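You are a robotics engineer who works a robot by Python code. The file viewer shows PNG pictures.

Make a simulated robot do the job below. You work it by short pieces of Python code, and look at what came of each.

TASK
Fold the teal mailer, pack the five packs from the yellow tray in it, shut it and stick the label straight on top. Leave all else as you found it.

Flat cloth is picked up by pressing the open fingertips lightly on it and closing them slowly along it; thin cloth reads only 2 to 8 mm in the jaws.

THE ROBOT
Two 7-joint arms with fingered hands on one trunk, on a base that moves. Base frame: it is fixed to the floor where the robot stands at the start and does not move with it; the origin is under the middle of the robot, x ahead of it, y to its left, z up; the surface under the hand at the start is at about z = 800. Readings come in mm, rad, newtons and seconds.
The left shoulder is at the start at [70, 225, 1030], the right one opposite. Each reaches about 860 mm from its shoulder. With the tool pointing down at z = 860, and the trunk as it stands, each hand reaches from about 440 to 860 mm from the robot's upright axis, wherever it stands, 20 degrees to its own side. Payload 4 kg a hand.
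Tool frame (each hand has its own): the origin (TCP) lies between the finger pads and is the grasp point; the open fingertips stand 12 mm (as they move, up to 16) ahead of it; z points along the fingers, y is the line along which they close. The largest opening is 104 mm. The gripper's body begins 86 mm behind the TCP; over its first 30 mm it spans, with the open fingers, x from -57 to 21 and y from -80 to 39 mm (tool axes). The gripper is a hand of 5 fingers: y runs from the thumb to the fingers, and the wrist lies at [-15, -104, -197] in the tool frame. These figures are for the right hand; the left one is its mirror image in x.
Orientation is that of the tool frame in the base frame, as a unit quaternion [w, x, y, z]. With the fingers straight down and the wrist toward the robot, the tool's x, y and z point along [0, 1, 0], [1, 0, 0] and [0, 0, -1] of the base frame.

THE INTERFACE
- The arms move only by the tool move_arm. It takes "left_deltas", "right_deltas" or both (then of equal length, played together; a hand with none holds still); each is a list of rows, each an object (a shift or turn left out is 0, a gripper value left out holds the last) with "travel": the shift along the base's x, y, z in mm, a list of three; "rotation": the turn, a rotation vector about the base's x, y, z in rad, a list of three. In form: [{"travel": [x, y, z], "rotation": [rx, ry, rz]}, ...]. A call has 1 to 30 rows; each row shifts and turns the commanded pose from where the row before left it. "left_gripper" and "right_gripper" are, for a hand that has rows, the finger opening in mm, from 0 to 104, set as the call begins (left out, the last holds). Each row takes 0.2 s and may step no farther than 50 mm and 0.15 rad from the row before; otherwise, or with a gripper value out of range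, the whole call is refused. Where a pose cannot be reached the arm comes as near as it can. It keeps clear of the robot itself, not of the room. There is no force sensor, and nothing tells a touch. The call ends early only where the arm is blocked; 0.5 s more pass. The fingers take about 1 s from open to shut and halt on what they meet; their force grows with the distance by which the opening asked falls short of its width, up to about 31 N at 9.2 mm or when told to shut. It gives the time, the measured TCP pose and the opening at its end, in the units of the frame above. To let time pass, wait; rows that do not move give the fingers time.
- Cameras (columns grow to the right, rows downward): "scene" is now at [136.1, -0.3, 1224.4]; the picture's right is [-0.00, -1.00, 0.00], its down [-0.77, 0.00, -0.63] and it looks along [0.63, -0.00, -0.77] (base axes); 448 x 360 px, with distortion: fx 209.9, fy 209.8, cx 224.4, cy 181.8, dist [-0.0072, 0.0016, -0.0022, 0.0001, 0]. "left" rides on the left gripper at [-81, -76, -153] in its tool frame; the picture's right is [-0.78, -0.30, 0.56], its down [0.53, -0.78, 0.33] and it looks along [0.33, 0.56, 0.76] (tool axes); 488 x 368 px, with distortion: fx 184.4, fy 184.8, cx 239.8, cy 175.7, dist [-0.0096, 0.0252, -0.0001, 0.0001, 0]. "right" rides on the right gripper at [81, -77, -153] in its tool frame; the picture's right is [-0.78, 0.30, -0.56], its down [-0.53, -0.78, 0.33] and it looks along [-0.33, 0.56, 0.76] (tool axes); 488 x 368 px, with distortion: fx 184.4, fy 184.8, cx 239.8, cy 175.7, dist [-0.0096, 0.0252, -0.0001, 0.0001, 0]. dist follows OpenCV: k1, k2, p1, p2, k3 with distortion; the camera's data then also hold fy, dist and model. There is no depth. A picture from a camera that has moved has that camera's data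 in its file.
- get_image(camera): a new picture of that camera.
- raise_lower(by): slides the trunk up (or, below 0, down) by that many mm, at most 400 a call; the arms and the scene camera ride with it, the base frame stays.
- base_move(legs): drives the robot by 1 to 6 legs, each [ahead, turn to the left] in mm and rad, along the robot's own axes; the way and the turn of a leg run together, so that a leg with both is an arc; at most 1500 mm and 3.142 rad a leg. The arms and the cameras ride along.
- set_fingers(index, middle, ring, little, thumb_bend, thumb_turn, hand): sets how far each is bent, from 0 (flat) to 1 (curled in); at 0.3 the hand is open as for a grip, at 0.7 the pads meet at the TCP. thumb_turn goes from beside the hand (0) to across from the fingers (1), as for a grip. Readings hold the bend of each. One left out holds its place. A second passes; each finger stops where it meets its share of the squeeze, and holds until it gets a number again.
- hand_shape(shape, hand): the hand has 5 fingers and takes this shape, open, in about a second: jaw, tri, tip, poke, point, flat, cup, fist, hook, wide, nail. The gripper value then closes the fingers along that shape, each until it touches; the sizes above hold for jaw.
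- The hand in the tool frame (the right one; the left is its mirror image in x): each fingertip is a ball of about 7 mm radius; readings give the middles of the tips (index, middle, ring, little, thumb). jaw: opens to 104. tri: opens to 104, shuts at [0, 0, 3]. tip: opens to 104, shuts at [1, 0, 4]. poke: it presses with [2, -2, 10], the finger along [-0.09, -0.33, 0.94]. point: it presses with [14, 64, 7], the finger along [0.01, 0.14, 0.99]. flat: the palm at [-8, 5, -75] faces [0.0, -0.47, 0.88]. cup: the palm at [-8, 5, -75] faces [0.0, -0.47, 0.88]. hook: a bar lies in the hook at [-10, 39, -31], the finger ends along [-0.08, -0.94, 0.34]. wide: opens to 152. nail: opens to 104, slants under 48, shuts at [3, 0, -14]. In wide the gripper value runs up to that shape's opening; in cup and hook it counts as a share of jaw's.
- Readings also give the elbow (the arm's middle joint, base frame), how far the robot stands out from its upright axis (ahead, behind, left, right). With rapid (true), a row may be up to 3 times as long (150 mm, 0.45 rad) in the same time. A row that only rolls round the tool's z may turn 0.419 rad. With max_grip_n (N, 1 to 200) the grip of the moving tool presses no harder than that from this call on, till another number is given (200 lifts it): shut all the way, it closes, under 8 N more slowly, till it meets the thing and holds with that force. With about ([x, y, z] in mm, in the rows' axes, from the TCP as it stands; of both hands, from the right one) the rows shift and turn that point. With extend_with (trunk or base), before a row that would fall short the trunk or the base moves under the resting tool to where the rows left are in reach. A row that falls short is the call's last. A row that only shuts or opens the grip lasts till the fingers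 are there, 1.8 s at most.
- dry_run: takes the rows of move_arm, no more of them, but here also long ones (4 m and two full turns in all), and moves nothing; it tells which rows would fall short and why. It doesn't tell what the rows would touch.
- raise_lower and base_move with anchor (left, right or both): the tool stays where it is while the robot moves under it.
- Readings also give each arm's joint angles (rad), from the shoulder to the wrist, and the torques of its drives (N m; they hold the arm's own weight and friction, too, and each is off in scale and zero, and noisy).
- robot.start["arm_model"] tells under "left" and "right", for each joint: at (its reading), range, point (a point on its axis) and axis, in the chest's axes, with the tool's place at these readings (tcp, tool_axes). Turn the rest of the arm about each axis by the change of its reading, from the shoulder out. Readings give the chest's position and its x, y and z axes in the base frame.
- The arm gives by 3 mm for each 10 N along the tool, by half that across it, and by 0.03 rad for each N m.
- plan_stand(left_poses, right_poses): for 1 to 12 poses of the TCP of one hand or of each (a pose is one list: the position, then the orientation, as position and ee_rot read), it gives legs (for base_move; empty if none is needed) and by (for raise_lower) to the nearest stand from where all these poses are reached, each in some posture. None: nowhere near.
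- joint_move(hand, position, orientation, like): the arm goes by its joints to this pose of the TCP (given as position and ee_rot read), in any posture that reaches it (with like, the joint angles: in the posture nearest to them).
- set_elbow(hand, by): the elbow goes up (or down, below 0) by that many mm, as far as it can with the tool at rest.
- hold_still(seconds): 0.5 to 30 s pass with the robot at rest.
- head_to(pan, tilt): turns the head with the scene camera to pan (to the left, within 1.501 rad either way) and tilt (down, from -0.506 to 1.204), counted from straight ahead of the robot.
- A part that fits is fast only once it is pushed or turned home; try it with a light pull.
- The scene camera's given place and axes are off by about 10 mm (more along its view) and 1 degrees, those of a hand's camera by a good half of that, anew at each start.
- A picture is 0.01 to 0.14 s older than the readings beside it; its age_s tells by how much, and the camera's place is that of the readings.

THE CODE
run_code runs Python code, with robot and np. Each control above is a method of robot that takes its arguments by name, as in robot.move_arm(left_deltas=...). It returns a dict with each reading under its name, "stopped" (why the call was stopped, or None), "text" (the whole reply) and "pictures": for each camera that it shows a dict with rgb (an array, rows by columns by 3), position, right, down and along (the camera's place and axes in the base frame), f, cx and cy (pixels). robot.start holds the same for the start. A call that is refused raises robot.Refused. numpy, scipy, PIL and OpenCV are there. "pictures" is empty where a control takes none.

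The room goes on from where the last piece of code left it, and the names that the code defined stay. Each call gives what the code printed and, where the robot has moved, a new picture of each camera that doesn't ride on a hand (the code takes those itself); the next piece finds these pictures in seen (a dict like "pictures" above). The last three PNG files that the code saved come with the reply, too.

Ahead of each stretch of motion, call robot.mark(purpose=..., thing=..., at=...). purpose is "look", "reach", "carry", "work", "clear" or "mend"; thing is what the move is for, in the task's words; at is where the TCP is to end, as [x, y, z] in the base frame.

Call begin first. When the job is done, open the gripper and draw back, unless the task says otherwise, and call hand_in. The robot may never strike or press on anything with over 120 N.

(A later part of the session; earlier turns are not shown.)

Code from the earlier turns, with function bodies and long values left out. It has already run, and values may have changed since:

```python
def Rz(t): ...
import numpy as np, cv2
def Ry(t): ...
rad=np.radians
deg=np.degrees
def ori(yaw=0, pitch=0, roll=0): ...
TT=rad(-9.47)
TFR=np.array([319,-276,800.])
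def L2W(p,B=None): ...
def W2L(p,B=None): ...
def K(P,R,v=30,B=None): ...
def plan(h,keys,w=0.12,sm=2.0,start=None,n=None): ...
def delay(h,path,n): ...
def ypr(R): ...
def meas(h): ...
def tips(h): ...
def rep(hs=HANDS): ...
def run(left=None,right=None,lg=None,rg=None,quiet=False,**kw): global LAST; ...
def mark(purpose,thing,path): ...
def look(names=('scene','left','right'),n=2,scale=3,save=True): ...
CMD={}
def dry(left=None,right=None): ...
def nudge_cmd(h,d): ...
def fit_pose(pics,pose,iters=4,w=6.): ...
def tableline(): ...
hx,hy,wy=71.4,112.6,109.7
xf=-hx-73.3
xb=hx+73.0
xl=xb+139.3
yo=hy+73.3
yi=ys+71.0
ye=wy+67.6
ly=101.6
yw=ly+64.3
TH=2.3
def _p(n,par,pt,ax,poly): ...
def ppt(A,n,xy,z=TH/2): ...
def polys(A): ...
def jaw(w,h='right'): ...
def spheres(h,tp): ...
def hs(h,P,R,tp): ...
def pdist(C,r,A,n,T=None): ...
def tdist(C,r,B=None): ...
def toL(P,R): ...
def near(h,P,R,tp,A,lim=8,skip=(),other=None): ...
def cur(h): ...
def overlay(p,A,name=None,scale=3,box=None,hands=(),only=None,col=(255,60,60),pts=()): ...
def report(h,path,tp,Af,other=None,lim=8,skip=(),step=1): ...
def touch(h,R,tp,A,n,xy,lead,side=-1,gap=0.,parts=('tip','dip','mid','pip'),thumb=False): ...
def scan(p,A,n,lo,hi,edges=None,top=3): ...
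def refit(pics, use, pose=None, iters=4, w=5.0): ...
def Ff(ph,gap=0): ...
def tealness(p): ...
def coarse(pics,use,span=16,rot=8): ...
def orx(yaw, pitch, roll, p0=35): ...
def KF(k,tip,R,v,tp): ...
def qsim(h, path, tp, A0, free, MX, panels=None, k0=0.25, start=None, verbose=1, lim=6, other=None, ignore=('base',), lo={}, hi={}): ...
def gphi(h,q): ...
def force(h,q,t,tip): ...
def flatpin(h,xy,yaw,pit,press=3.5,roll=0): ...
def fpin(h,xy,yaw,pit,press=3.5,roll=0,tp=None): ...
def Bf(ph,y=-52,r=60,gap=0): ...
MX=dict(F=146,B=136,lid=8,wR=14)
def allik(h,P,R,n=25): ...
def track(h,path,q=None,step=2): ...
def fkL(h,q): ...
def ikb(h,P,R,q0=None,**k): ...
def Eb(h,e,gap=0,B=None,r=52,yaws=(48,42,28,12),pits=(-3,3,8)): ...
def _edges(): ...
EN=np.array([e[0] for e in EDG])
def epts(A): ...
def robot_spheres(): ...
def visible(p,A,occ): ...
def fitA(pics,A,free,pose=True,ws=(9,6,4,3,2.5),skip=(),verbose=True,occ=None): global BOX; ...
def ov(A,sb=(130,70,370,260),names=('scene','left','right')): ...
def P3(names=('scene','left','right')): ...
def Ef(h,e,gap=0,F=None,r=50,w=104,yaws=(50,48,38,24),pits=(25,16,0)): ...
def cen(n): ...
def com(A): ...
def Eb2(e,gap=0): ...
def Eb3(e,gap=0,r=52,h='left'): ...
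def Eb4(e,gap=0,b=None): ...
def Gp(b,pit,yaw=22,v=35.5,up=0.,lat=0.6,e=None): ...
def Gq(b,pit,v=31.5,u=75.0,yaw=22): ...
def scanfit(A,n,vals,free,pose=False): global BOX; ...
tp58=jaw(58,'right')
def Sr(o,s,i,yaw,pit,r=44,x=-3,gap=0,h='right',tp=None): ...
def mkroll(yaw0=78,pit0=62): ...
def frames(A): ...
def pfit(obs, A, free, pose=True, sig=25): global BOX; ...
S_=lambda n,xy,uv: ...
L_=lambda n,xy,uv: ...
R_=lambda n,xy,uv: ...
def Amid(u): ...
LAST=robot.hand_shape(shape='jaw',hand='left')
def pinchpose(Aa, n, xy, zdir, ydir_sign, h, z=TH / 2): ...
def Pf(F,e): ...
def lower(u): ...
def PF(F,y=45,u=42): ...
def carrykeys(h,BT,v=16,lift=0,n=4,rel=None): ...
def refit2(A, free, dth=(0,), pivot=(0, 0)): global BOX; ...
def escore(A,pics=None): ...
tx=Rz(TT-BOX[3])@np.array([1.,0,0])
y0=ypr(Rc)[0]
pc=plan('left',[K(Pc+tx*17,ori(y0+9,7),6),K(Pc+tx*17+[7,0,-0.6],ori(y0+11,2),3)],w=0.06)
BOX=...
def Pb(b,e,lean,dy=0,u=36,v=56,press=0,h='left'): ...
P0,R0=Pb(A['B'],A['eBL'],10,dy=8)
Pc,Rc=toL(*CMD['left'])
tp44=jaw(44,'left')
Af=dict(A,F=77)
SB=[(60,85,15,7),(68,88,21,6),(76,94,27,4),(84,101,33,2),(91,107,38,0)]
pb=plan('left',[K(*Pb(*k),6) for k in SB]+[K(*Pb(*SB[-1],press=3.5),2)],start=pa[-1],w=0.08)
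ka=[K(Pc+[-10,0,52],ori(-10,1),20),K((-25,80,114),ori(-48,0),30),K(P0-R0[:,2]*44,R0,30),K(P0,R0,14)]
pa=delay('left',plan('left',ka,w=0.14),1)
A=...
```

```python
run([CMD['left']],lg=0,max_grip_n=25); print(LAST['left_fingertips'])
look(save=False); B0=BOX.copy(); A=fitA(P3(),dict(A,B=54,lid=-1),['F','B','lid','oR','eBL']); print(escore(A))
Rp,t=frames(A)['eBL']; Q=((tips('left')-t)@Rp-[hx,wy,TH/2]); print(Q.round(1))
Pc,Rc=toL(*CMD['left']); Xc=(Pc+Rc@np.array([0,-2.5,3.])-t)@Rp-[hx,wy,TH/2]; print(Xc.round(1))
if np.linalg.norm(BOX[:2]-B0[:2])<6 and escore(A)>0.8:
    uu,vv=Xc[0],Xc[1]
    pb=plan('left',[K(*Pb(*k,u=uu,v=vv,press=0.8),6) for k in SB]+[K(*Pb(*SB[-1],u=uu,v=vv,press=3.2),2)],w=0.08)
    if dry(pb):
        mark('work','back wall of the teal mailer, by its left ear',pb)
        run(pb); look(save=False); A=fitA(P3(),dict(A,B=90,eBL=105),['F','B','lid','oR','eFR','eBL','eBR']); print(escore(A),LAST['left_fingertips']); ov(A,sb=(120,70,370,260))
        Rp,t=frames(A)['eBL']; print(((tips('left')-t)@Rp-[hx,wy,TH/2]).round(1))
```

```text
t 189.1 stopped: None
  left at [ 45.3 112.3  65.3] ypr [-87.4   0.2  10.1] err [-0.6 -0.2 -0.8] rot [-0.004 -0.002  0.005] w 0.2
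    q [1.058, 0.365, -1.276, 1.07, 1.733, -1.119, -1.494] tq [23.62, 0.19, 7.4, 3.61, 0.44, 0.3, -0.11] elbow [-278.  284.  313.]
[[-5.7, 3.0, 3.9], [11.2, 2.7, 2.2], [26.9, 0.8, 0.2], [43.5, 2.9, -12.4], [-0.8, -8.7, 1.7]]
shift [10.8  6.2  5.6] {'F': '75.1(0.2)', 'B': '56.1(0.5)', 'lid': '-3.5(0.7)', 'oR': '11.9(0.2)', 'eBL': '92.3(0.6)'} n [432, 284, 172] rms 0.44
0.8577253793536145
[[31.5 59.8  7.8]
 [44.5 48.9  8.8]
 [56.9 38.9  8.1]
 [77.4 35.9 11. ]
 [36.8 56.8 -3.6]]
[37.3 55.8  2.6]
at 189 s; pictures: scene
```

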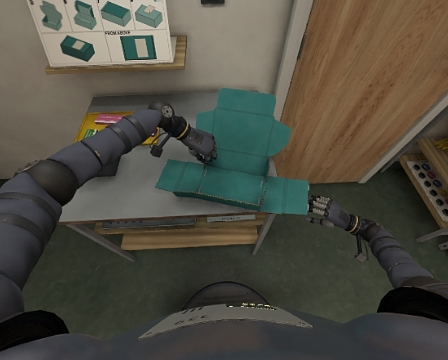

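```python
uu,vv=37.0,56.0; print(toL(*CMD['left'])[0].round(1),Pb(55,92,10,-5,u=uu,v=vv)[0].round(1))
SB=[(62,92,15,-4),(69,93,21,-3),(77,97,27,-2),(84,102,33,-1),(91,107,38,0)]
pb=plan('left',[K(*Pb(*k,u=uu,v=vv,press=0.8),6) for k in SB]+[K(*Pb(*SB[-1],u=uu,v=vv,press=3.0),2)],w=0.08)
if dry(pb):
    mark('work','back wall of the teal mailer, by its left ear',pb)
    run(pb); look(save=False); A=fitA(P3(),dict(A,B=90,eBL=105,lid=-1),['F','B','lid','oR','eFR','eBL','eBR']); print(escore(A),LAST['left_fingertips']); ov(A,sb=(120,70,370,260))
    Rp,t=frames(A)['eBL']; print(((tips('left')-t)@Rp-[hx,wy,TH/2]).round(1))
```

```text
[ 45.4 102.4  66.1] [ 46.1 105.3  66.5]
dry 11 rows: every row is in reach
t 191.7 stopped: None
  left at [15.6 88.4 38.8] ypr [-72.9   0.4  38.5] err [-0.6 -2.   2.2] rot [-0.002 -0.009 -0.002] w 0.2
    q [0.714, 0.592, -1.243, 1.67, 0.674, -0.562, -0.675] tq [13.9, 2.41, 6.08, 3.84, -0.03, 0.37, 0.1] elbow [-361.  346.  253.]
shift [1.3 0.6 3.4] {'F': '76.6(0.3)', 'B': '89.5(0.4)', 'lid': '-1.6(0.5)', 'oR': '11.7(0.2)', 'eFR': '78.1(0.8)', 'eBL': '109.3(0.8)', 'eBR': '86.4(0.9)'} n [378, 232, 215] rms 0.47
0.8766898444867876 [[-5.7, 3.0, 3.9], [11.1, 3.4, 3.0], [27.1, 2.0, 0.0], [43.5, 2.9, -12.4], [0.1, -8.4, 1.7]]
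[[30.6 59.2  7.2]
 [41.9 46.8  8.8]
 [54.3 36.1  8.5]
 [74.2 31.2  9.7]
 [35.9 54.9 -3.8]]
at 192 s; pictures: scene, scene.png, left.png, right.png
```

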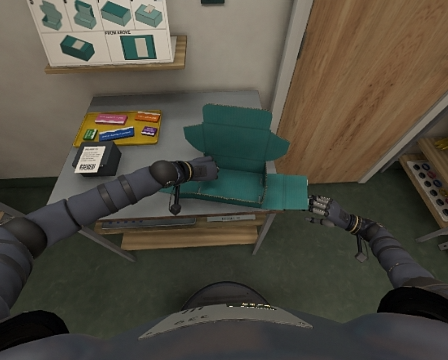

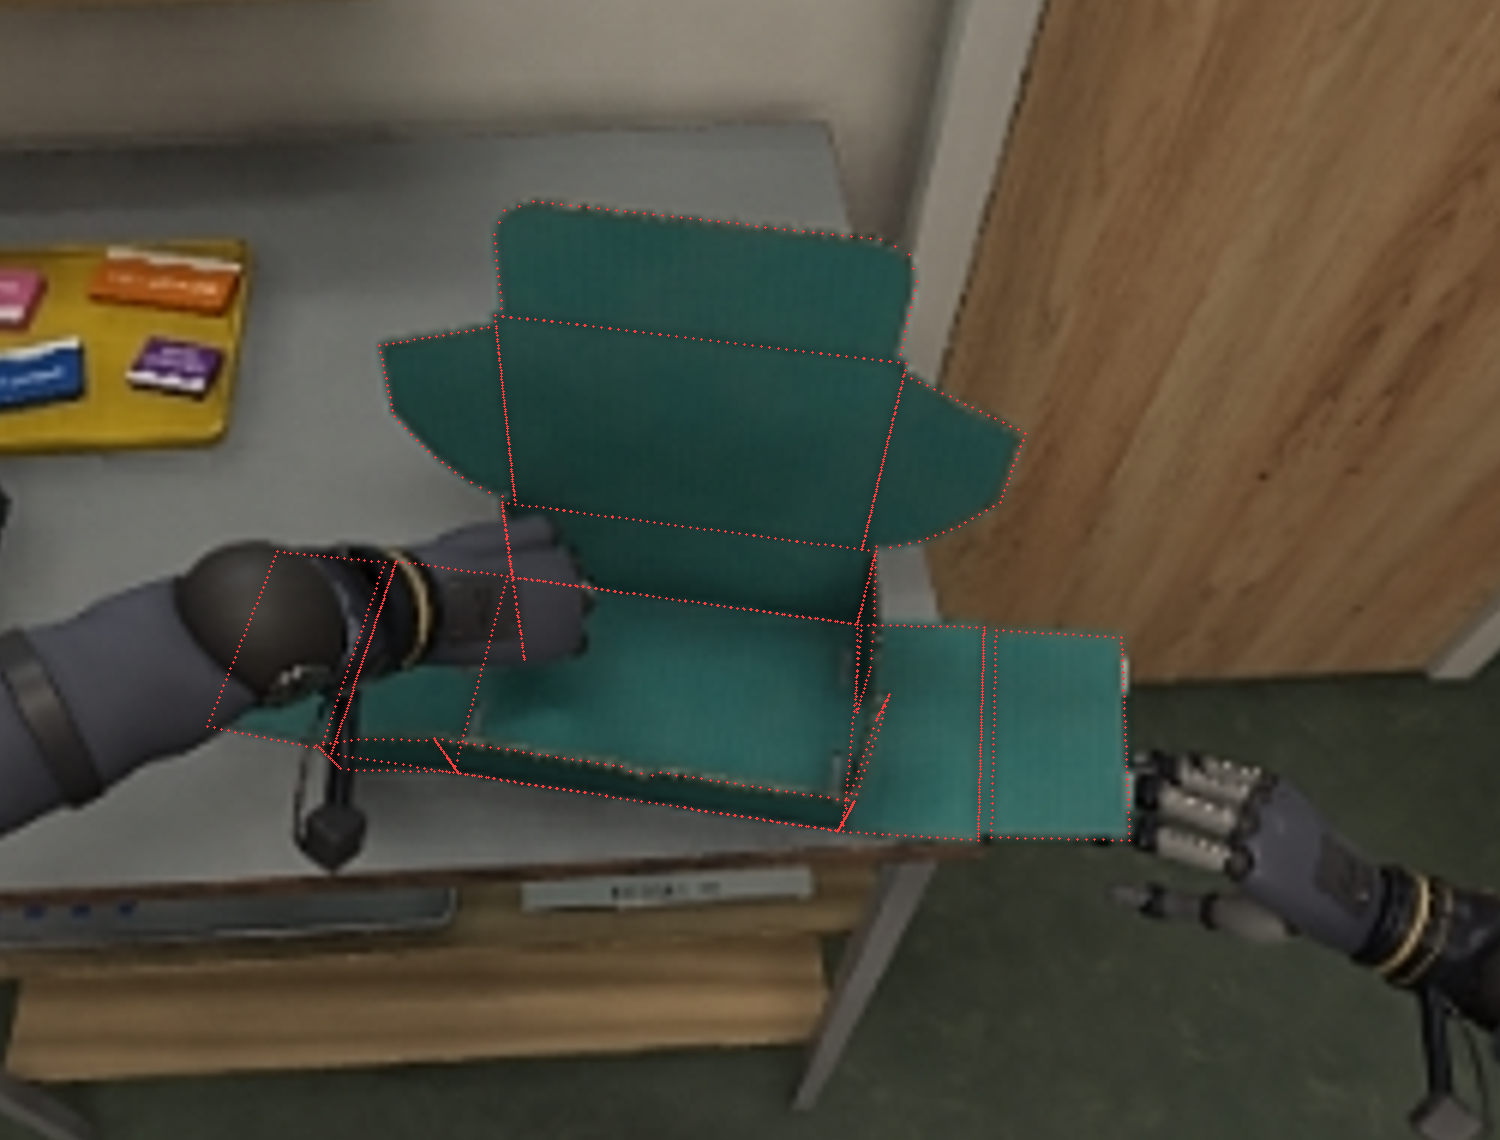

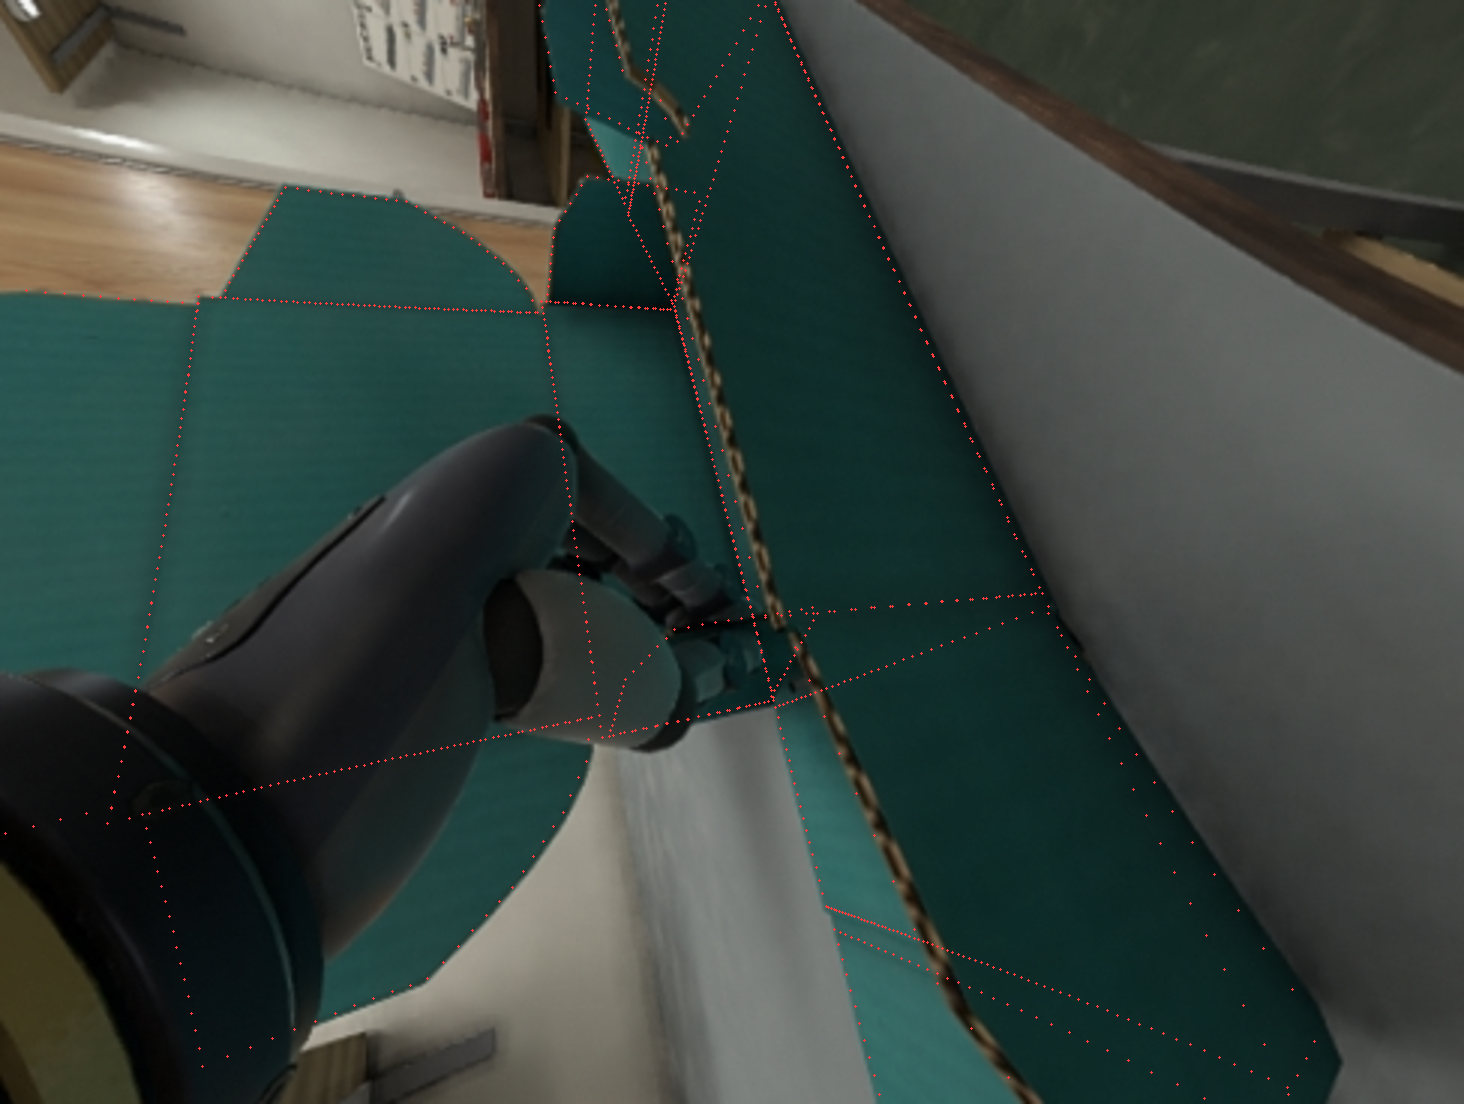

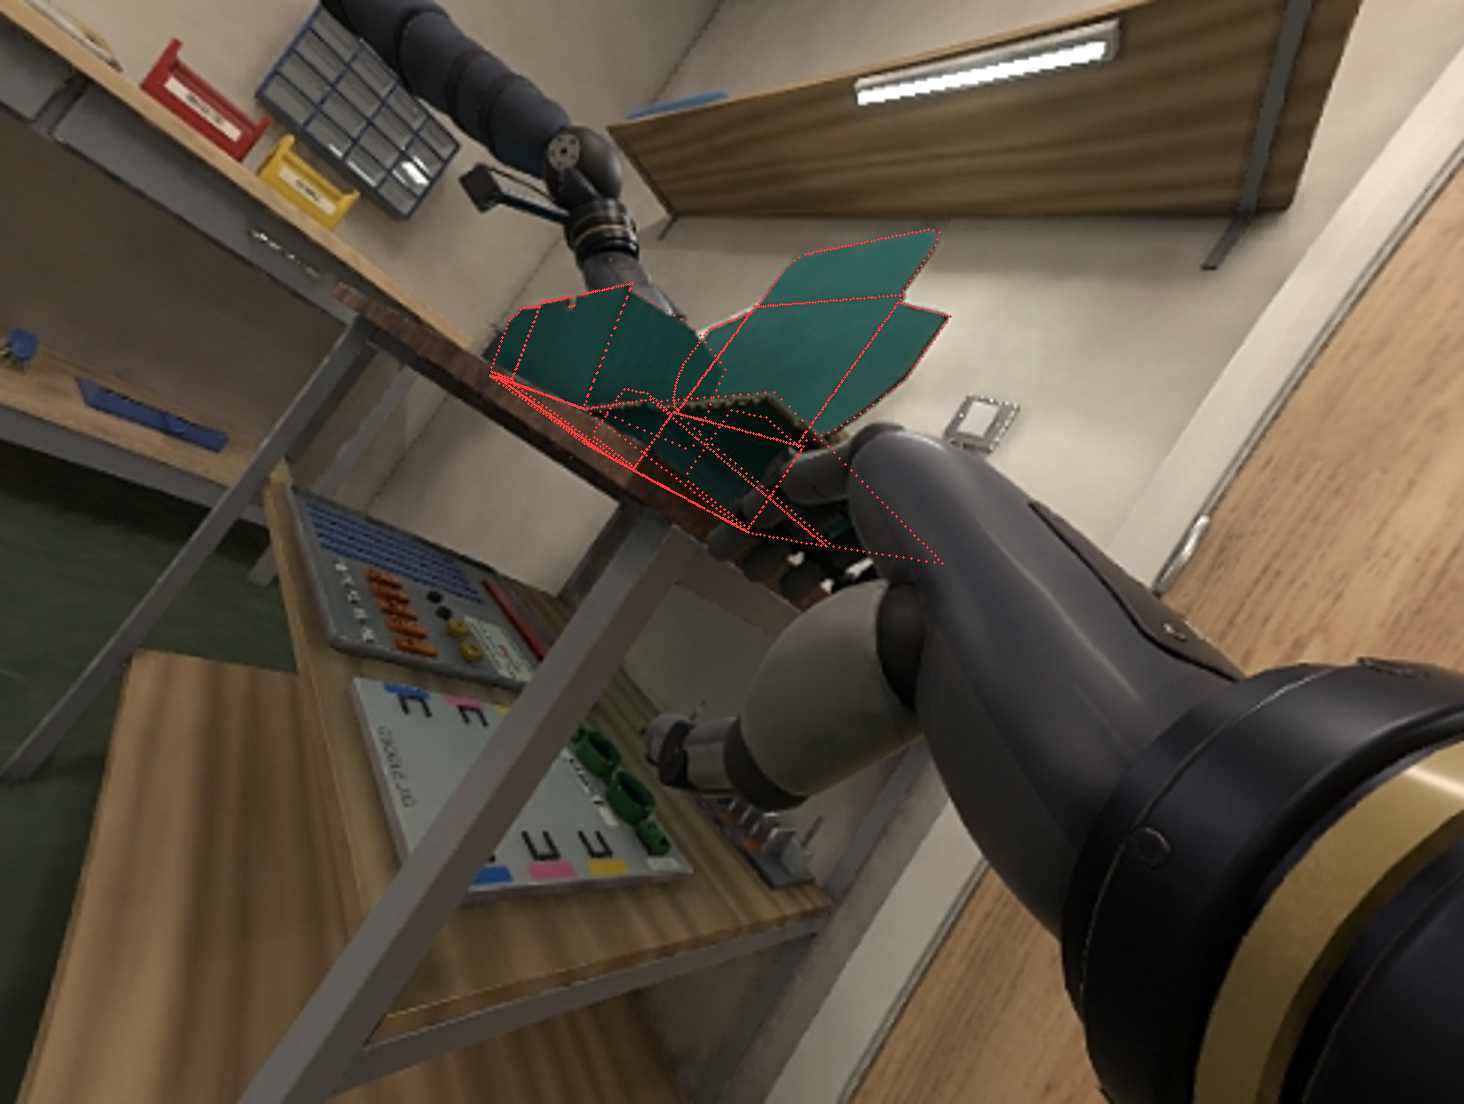

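```python
oL=cur('left'); XR=-8
SQ=[(12,0,0,68,57,54,-18),(25,0,0,73,60,48,-16),(45,2,0,81,62,44,-12),(60,8,3,86,62,43,XR),(74,14,8,90,60,44,XR),(84,24,17,90,56,45,XR)]
P0,R0=Sr(*SQ[0]); print(P0.round(),toL(*CMD['right'])[0].round(),ypr(toL(*CMD['right'])[1]))
k1=[K(P0+[-4,0,-6],R0,14)]+[K(*Sr(*k),13) for k in SQ[:3]]
p1=plan('right',k1); print(len(p1))
res,MX2=qsim('right',p1,tp58,A,['oR','sR','iR'],dict(MX,oR=36),other=oL,hi={'oR':90},verbose=2,lim=10)
Pl,Rl=CMD['left']; pl=plan('left',[(Pl-[0,0,2.0],Rl,2)],n=3)
if dry(pl,p1):
    mark('work','right side wall of the teal mailer',p1)
    run(pl,p1)
    look(save=False); A=fitA(P3(),dict(A,oR=45,sR=4,iR=2),['rx','F','B','eBR','eFR','lid','oR','iR','eBL']); print(escore(A)); ov(A,sb=(120,70,370,260),names=('scene','right'))
```

```text
[ -37. -269.  -36.] [ -40. -275.  -46.] [74.4 57.   0. ]
11
0 [ -40. -273.  -45.] {'oR': 12, 'sR': 0, 'iR': 0} ['iR~pip1 9']
2 [ -37. -267.  -30.] {'oR': 14, 'sR': 0, 'iR': 0} ['iR~pip0 -0']
4 [ -33. -260.   -5.] {'oR': 23, 'sR': 0, 'iR': 0} ['iR~pip0 -0']
6 [ -31. -248.   17.] {'oR': 31, 'sR': 1, 'iR': 1} ['iR~pip0 -0']
8 [ -28. -235.   39.] {'oR': 38, 'sR': 5, 'iR': 2} ['iR~dip1 -0']
10 [ -26. -229.   50.] {'oR': 42, 'sR': 5, 'iR': 2} ['iR~dip1 -0']
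dry 11 rows: every row is in reach
t 194.4 stopped: None
  left at [18.4 86.6 36.5] ypr [-76.1   0.3  38.4] err [-1.8 -2.1  1.9] rot [-0.002 -0.008  0.002] w 0.2
    q [0.71, 0.59, -1.243, 1.663, 0.674, -0.553, -0.675] tq [14.53, 2.96, 5.81, 4.89, -0.1, 0.44, 0.03] elbow [-342.  368.  252.]
  right at [ -26.1 -230.    50.9] ypr [80.9 62.   0. ] err [ 0.  -1.3  0.7] rot [ 0.     0.    -0.002] w 56.4
    q [0.017, 0.572, -0.068, 1.112, 2.414, -1.47, -1.995] tq [8.4, 8.45, 2.04, 5.2, 1.1, -0.74, -0.01] elbow [-329. -448.  186.]
shift [ 4.8 -1.5 -0.2] {'rx': '-3.1(0.1)', 'F': '73.7(0.3)', 'B': '90.8(0.5)', 'eBR': '91.5(0.8)', 'eFR': '77.9(0.7)', 'lid': '0.7(0.7)', 'oR': '39.2(0.6)', 'iR': '5.1(1.3)', 'eBL': '110.5(1.0)'} n [388, 192, 219] rms 0.49
0.8210281088981379
at 194 s; pictures: scene, scene.png, right.png
```

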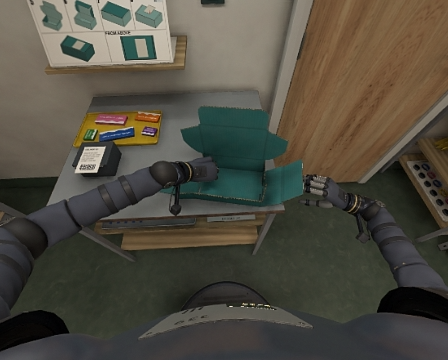

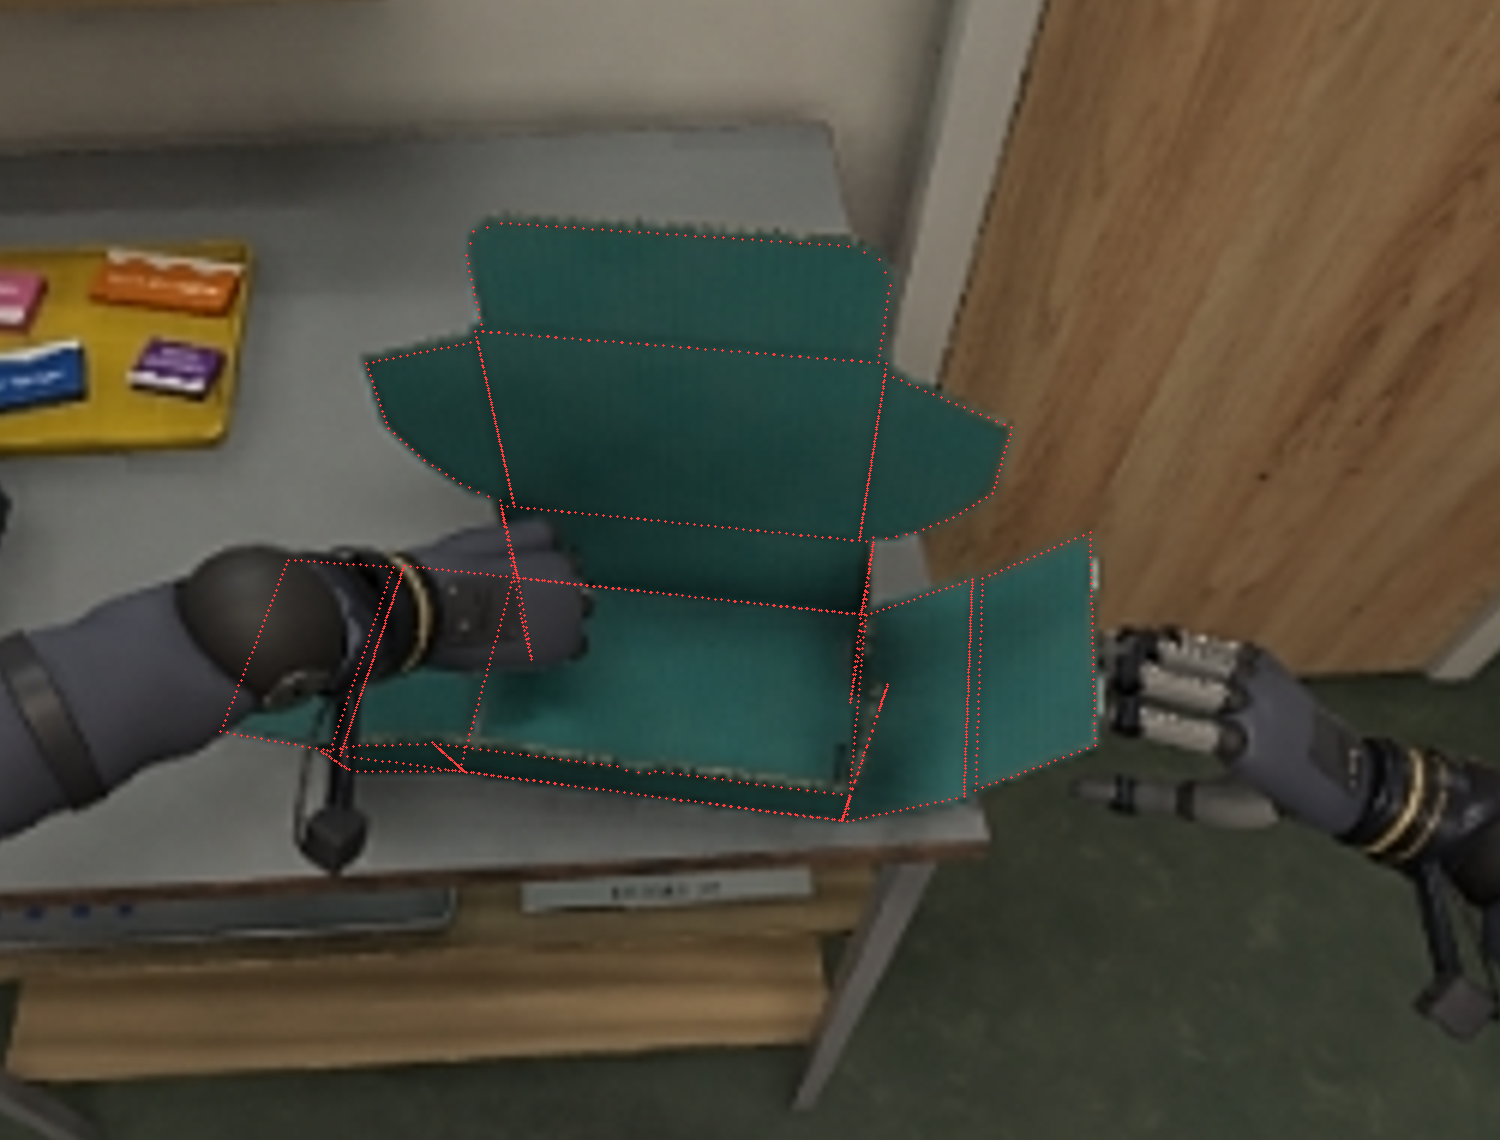

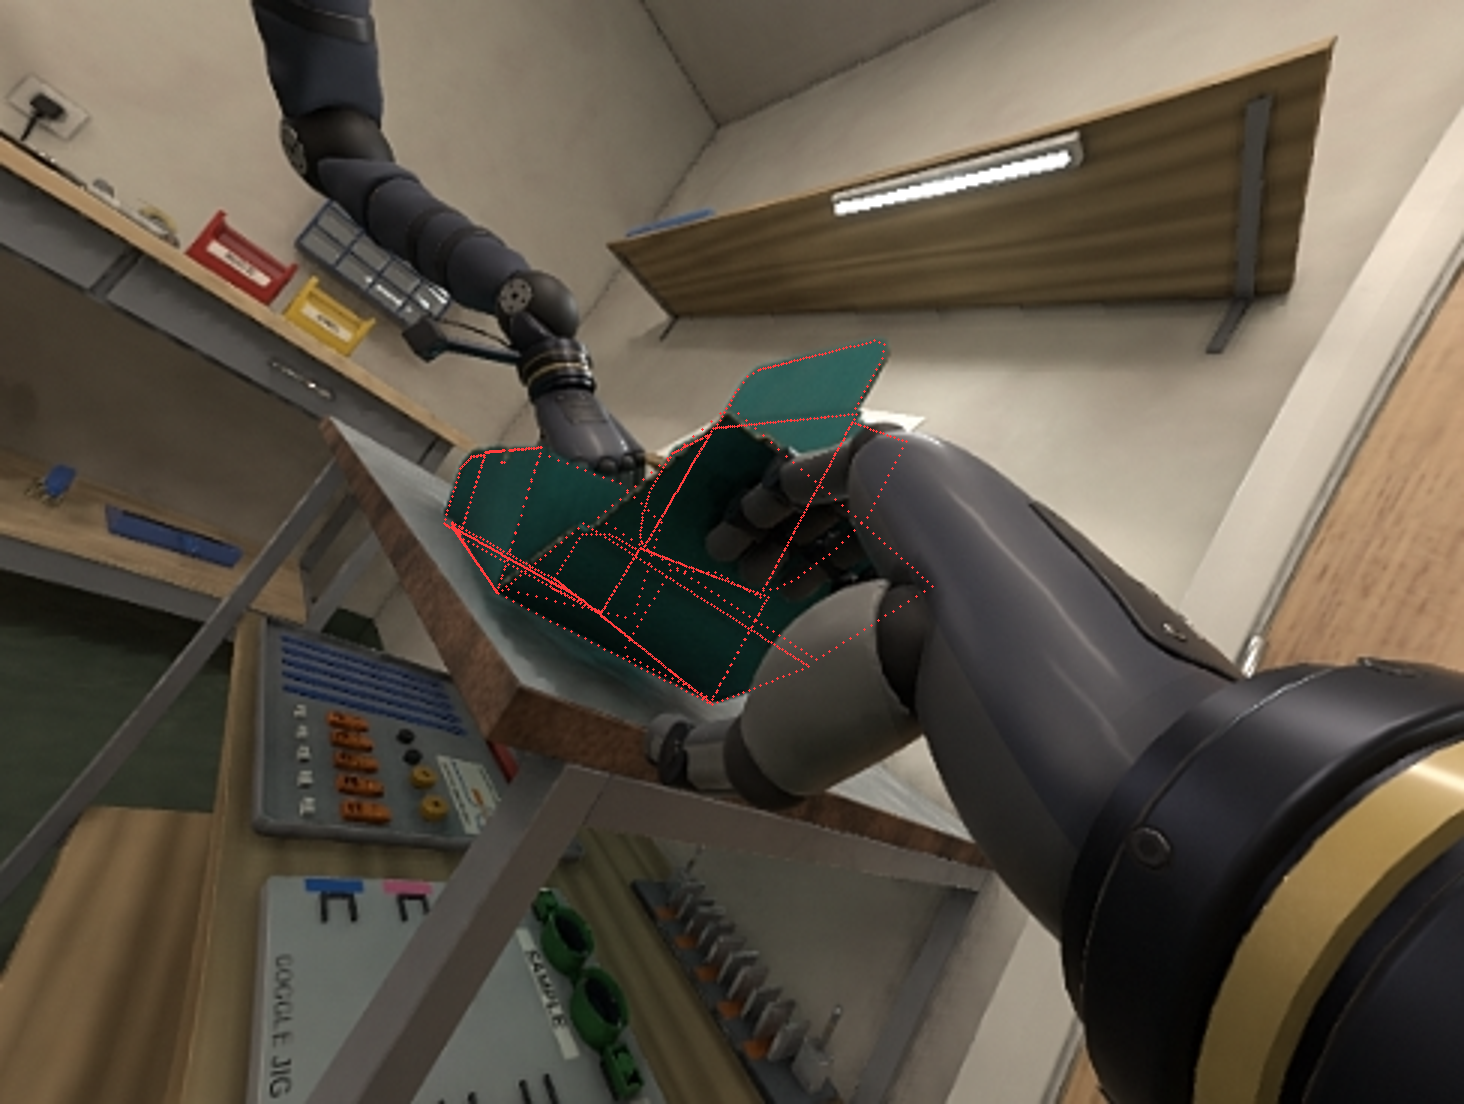

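```python
A=fitA(P3(),dict(A,dz=6,F=76),['rx','ry','dz','F','B','eBR','eFR','lid','oR','iR','eBL','tuck']); print(escore(A),BOX)
print([ppt(A,'base',c,0).round(1) for c in ((hx,hy),(-hx,hy),(hx,-hy),(-hx,-hy))],ppt(A,'eBL',(hx+2.5,ye-4)).round(1))
Rp,t=frames(A)['eBL']; print(((tips('left')-t)@Rp-[hx,wy,TH/2]).round(1),LAST['left_fingertips']); print(near('right',*toL(*meas('right')),tp58,A,14))
```

```text
shift [-2.2  1.4  0.7] {'rx': '-2.1(0.1)', 'ry': '0.0(0.1)', 'dz': '2.7(0.1)', 'F': '76.3(0.3)', 'B': '90.7(0.5)', 'eBR': '90.9(0.8)', 'eFR': '77.5(0.7)', 'lid': '0.0(0.9)', 'oR': '39.1(0.6)', 'iR': '5.7(1.3)', 'eBL': '109.7(1.1)', 'tuck': '0.6(1.0)'} n [387, 231, 217] rms 0.41
0.8898404358218769 [ 451.064 -121.241  800.5     -0.382]
[array([ 71.4, 112.5,  -1.5]), array([-71.4, 112.5,  -1.5]), array([  71.4, -112.5,    6.8]), array([ -71.4, -112.5,    6.9])] [11.5 88.3  2.3]
[[30.2 60.9  7. ]
 [40.9 49.3  9.5]
 [54.5 38.3  8.4]
 [73.1 33.5 11.9]
 [34.6 58.3 -4.5]] [[-4.9, 2.6, 4.1], [11.1, 3.4, 3.0], [27.9, 0.6, -1.0], [43.5, 2.9, -12.4], [-1.4, -9.2, 1.7]]
['iR~dip1 4']
at 194 s; pictures: none, as the robot has not moved
```

```python
A.update(rx=0,ry=0,dz=0); oL=cur('left')
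SQ2=[(52,6,2,84,62,44,-10),(62,9,4,87,62,43,XR),(74,14,8,90,60,44,XR),(84,24,17,90,56,45,XR)]
p1=plan('right',[K(*Sr(*k),12) for k in SQ2]); Pl,Rl=toL(*CMD['left']); pl=plan('left',[K(Pl+[1.2,0,-1.2],Rl,2)],n=3)
if dry(pl,p1):
    run(pl,p1)
    look(save=False); A=fitA(P3(),dict(A,oR=84,sR=24,iR=17,eFR=85,eBR=88),['rx','dz','F','B','eBR','eFR','lid','oR','sR','iR','eBL']); print(escore(A)); ov(A,sb=(120,70,370,260))
    Rp,t=frames(A)['eBL']; print(((tips('left')-t)@Rp-[hx,wy,TH/2]).round(1)[[0,1,4]]); print(near('right',*toL(*meas('right')),tp58,A,14))
```

```text
dry 12 rows: every row is in reach
t 197.3 stopped: None
  left at [21.4 88.  44. ] ypr [-76.1   0.8  39.2] err [ 1.7 -0.5 10.6] rot [-0.006 -0.022  0.006] w 0.2
    q [0.719, 0.592, -1.234, 1.665, 0.675, -0.555, -0.674] tq [3.14, -0.28, -3.23, 3.38, 1.38, -1.27, 0.21] elbow [-340.  373.  253.]
  right at [ -20.4 -126.7   97. ] ypr [89.9 56.6 -0.1] err [-1.4 -4.1  2.4] rot [ 0.01  -0.002 -0.001] w 56.6
    q [0.155, 0.546, -0.237, 1.337, 2.258, -1.29, -1.765] tq [11.7, 2.29, 0.98, 7.97, 1.2, 0.08, 0.06] elbow [-298. -426.  186.]
shift [ 1.  12.9  1.5] {'rx': '-2.6(0.2)', 'dz': '19.6(0.5)', 'F': '62.9(0.4)', 'B': '96.1(0.8)', 'eBR': '90.0(0.9)', 'eFR': '92.5(0.9)', 'lid': '-11.0(1.1)', 'oR': '44.3(1.1)', 'sR': '56.0(9.1)', 'iR': '43.5(9.2)', 'eBL': '110.8(15.0)'} n [239, 51, 24] rms 0.56
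0.47173781414503874
[[25.1 58.6 18.8]
 [36.  47.3 19.1]
 [29.  53.7  6. ]]
['oR~tip4 -3', 'sR~tip_ip 4', 'iR~tip1 -1']
at 197 s; pictures: scene, scene.png, left.png, right.png
```

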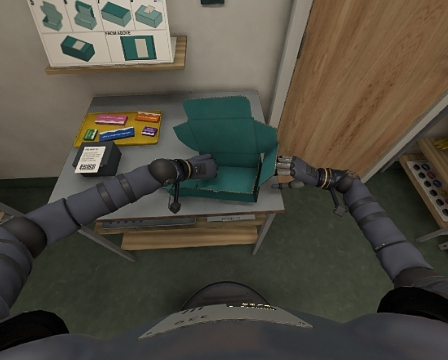

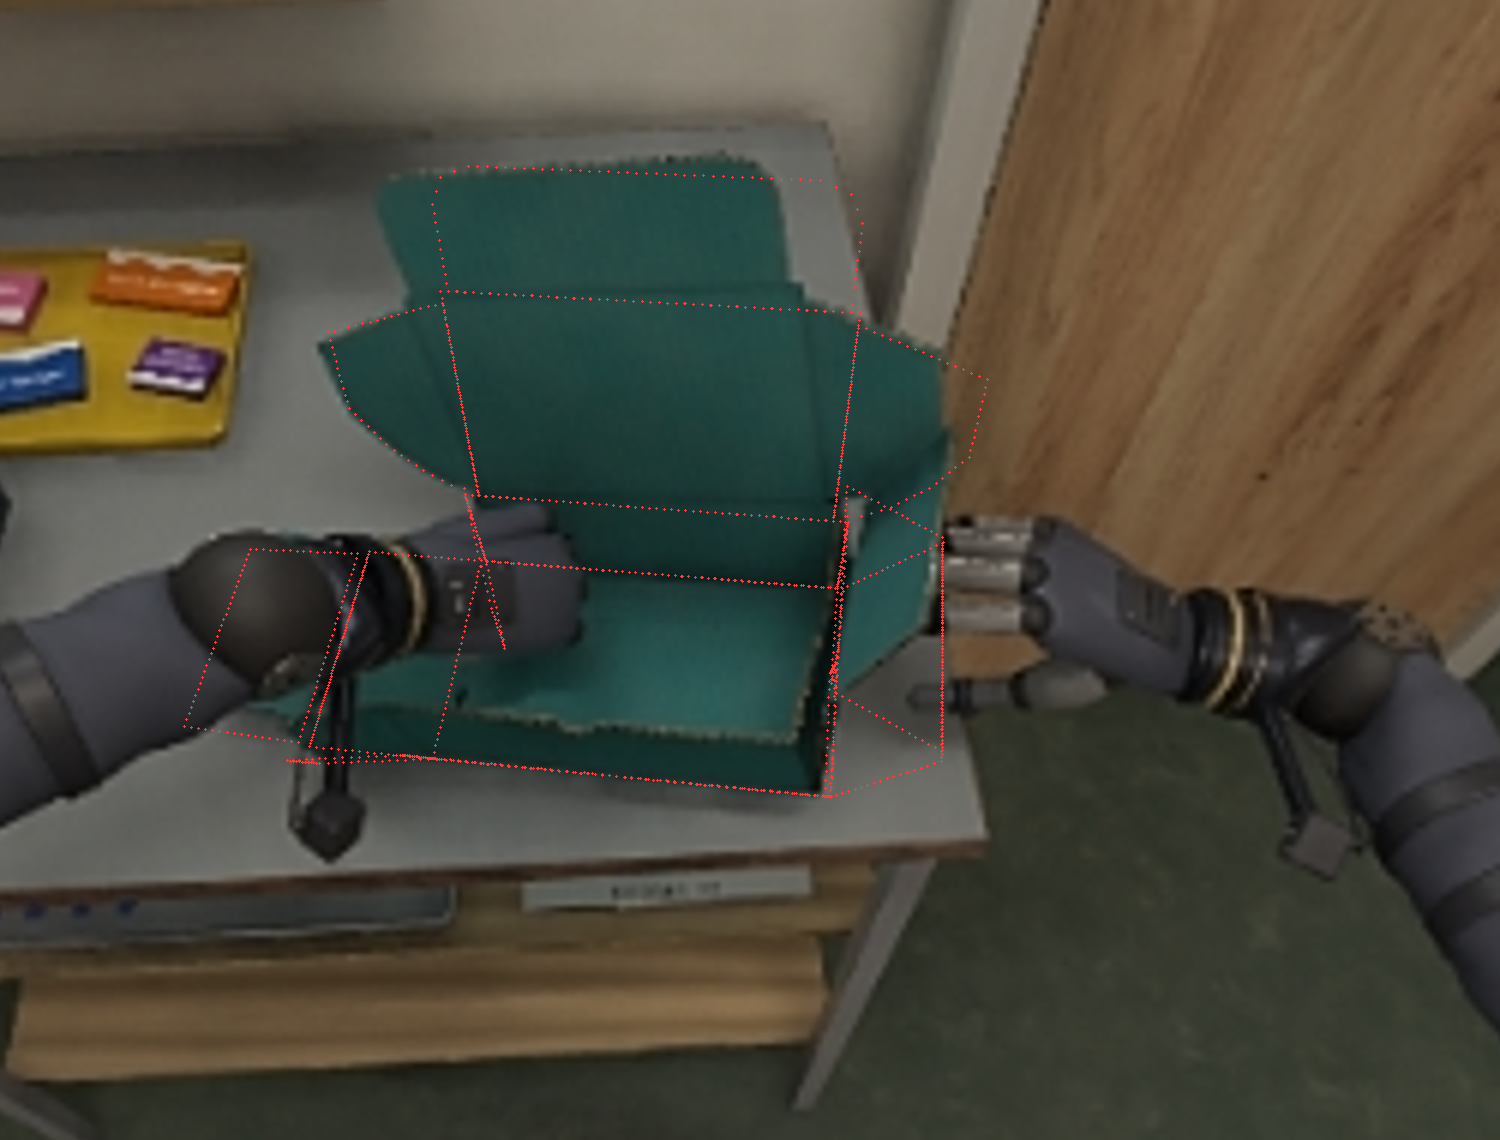

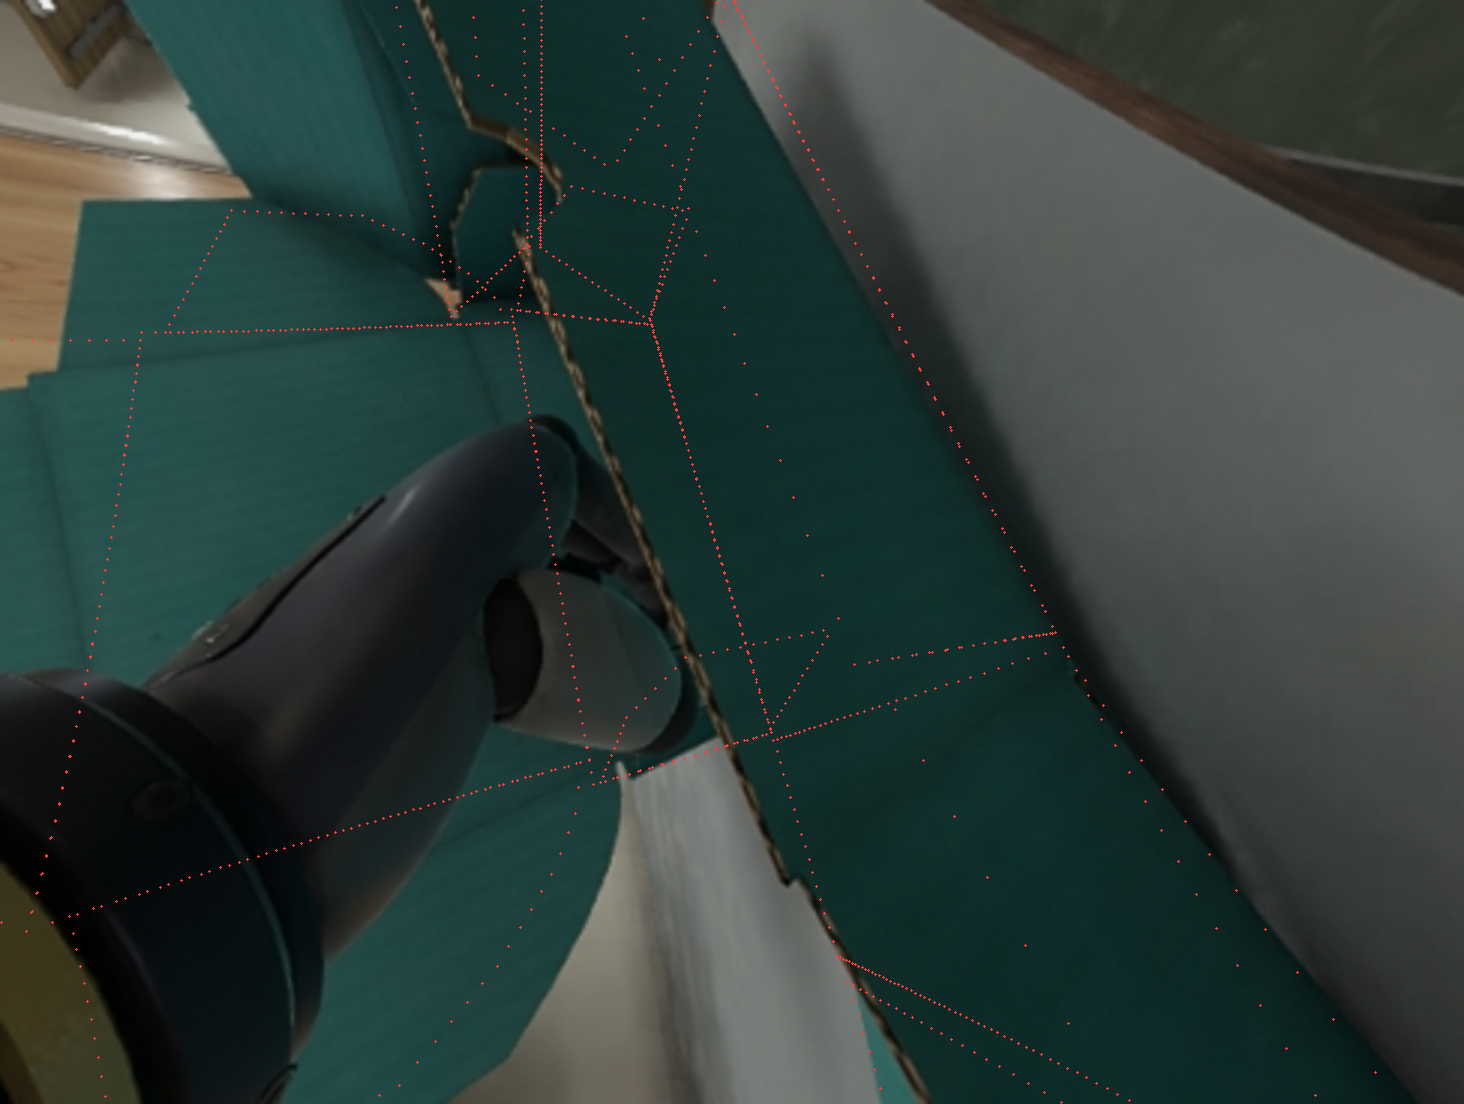

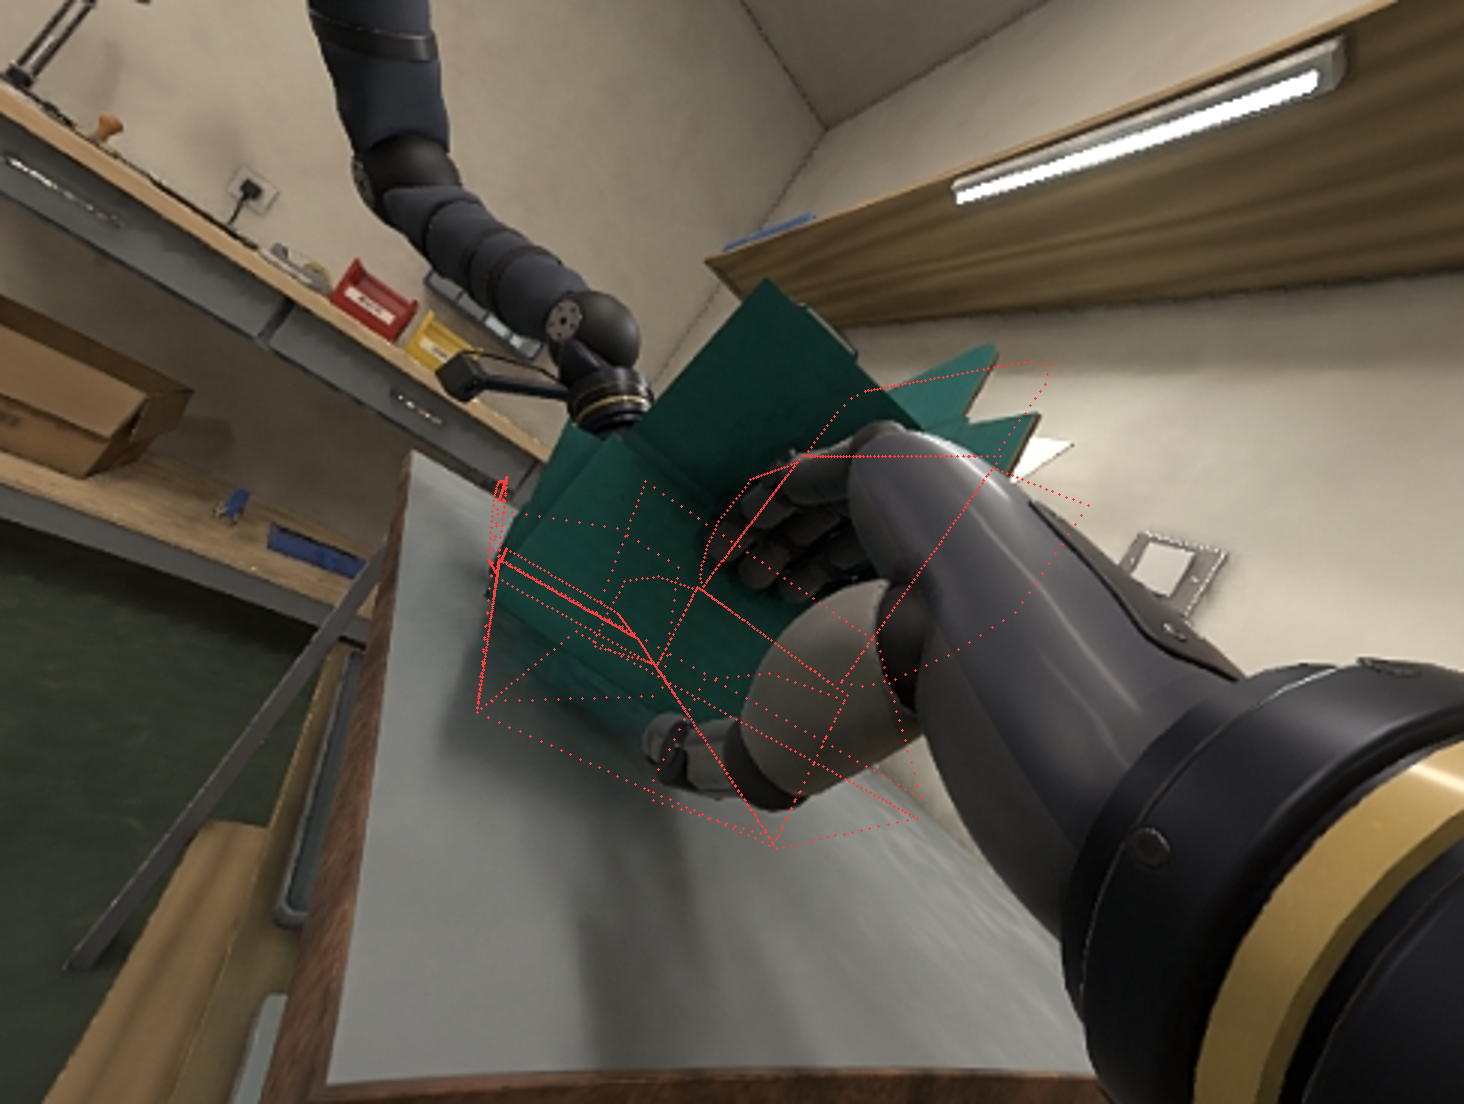

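```python
BOX=np.array([451.064,-121.241,800.5,-0.382]); Rr_=lambda n,xy,uv:('right',(0,0),3,n,xy,uv)
obs=[S_('lid',(xl,ly),(410,297)),S_('lid',(xl,-ly),(802,285)),S_('wL',(xb+110,yw),(318,346)),S_('F',(xf,-wy),(796,738)),S_('base',(-hx,-hy),(824,793)),S_('oR',(-hx,-yo),(836,692)),S_('iR',(-66,-yi),(932,612)),S_('iR',(66,-yi),(947,432)),Rr_('base',(-hx,-hy),(490,595)),Rr_('oR',(-hx,-yo),(614,434)),Rr_('iR',(-66,-yi),(767,280)),L_('wR',(xb+110,-yw),(83,202)),L_('F',(xf,10),(520,238)),L_('F',(xf,-10),(470,122)),L_('F',(xf,wy),(788,882))]
A=pfit(obs,dict(A,rx=-9,dz=18,ry=0,F=78,B=90,lid=0,oR=80,sR=-15,iR=-15,eFR=85,eBR=88,eBL=110,oL=8),['rx','ry','dz','F','B','lid','oR','sR','iR','wR'])
A=fitA(P3(),A,['rx','ry','dz','F','B','eBR','eFR','lid','oR','sR','iR','wR','oL','tuck']); print(escore(A),BOX); ov(A,sb=(120,70,370,260))
def pp(A,n1,n2):
    # least distance from the outline of n1 to panel n2
    Q,Dd,T=epts(A); m=EN==n1; d=pdist(Q[m],np.full(m.sum(),TH/2),A,n2,T); return round(float(d.min()),1),Q[m][d.argmin()].round()
print(pp(A,'iR','wR'),pp(A,'wR','iR'),pp(A,'oR','wR'))
print([ppt(A,'base',c,0).round(1) for c in ((hx,hy),(-hx,hy),(hx,-hy),(-hx,-hy))])
Rp,t=frames(A)['eBL']; print(((tips('left')-t)@Rp-[hx,wy,TH/2]).round(1)[[0,1,4]]); print(near('right',*toL(*meas('right')),tp58,A,14))
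```

```text
shift [-6.9 12.  -4.3] {'rx': -13.2, 'ry': 4.9, 'dz': 28.6, 'F': 76.4, 'B': 97.4, 'lid': -11.0, 'oR': 81.4, 'sR': 3.4, 'iR': -36.5, 'wR': 16.2} res [0.7 0.8 0.3 1.4 1.6 3.9 2.6 2.  1.1 1.7 1.  0.8 3.7 3.4 0.1]
shift [-2.5 -1.7  0.3] {'rx': '-13.0(0.1)', 'ry': '5.2(0.1)', 'dz': '31.5(0.2)', 'F': '75.0(0.3)', 'B': '91.2(0.7)', 'eBR': '78.4(1.6)', 'eFR': '79.2(1.4)', 'lid': '1.0(1.1)', 'oR': '80.9(0.8)', 'sR': '18.0(8.6)', 'iR': '-48.2(7.8)', 'wR': '10.1(0.8)', 'oL': '15.1(0.5)', 'tuck': '0.1(1.1)'} n [334, 142, 159] rms 0.41
0.8640932947088328 [ 446.072 -107.918  800.5     -0.451]
(0.8, array([  68., -134.,  196.])) (-2.2, array([  72., -110.,  146.])) (11.4, array([  77., -106.,  121.]))
[array([ 71.1, 108.2,  -0.3]), array([-71.1, 111.2,  12.4]), array([  71.1, -111.2,   50.5]), array([ -71.1, -108.2,   63.2])]
[[25.1 58.1 17.2]
 [38.3 49.6 17.8]
 [31.2 55.8  4.6]]
['eFR~tip0 4', 'eBR~tip1 6', 'oR~tip1 1', 'sR~tip2 3', 'iR~dip1 5']
at 197 s; pictures: scene.png, left.png, right.png
```

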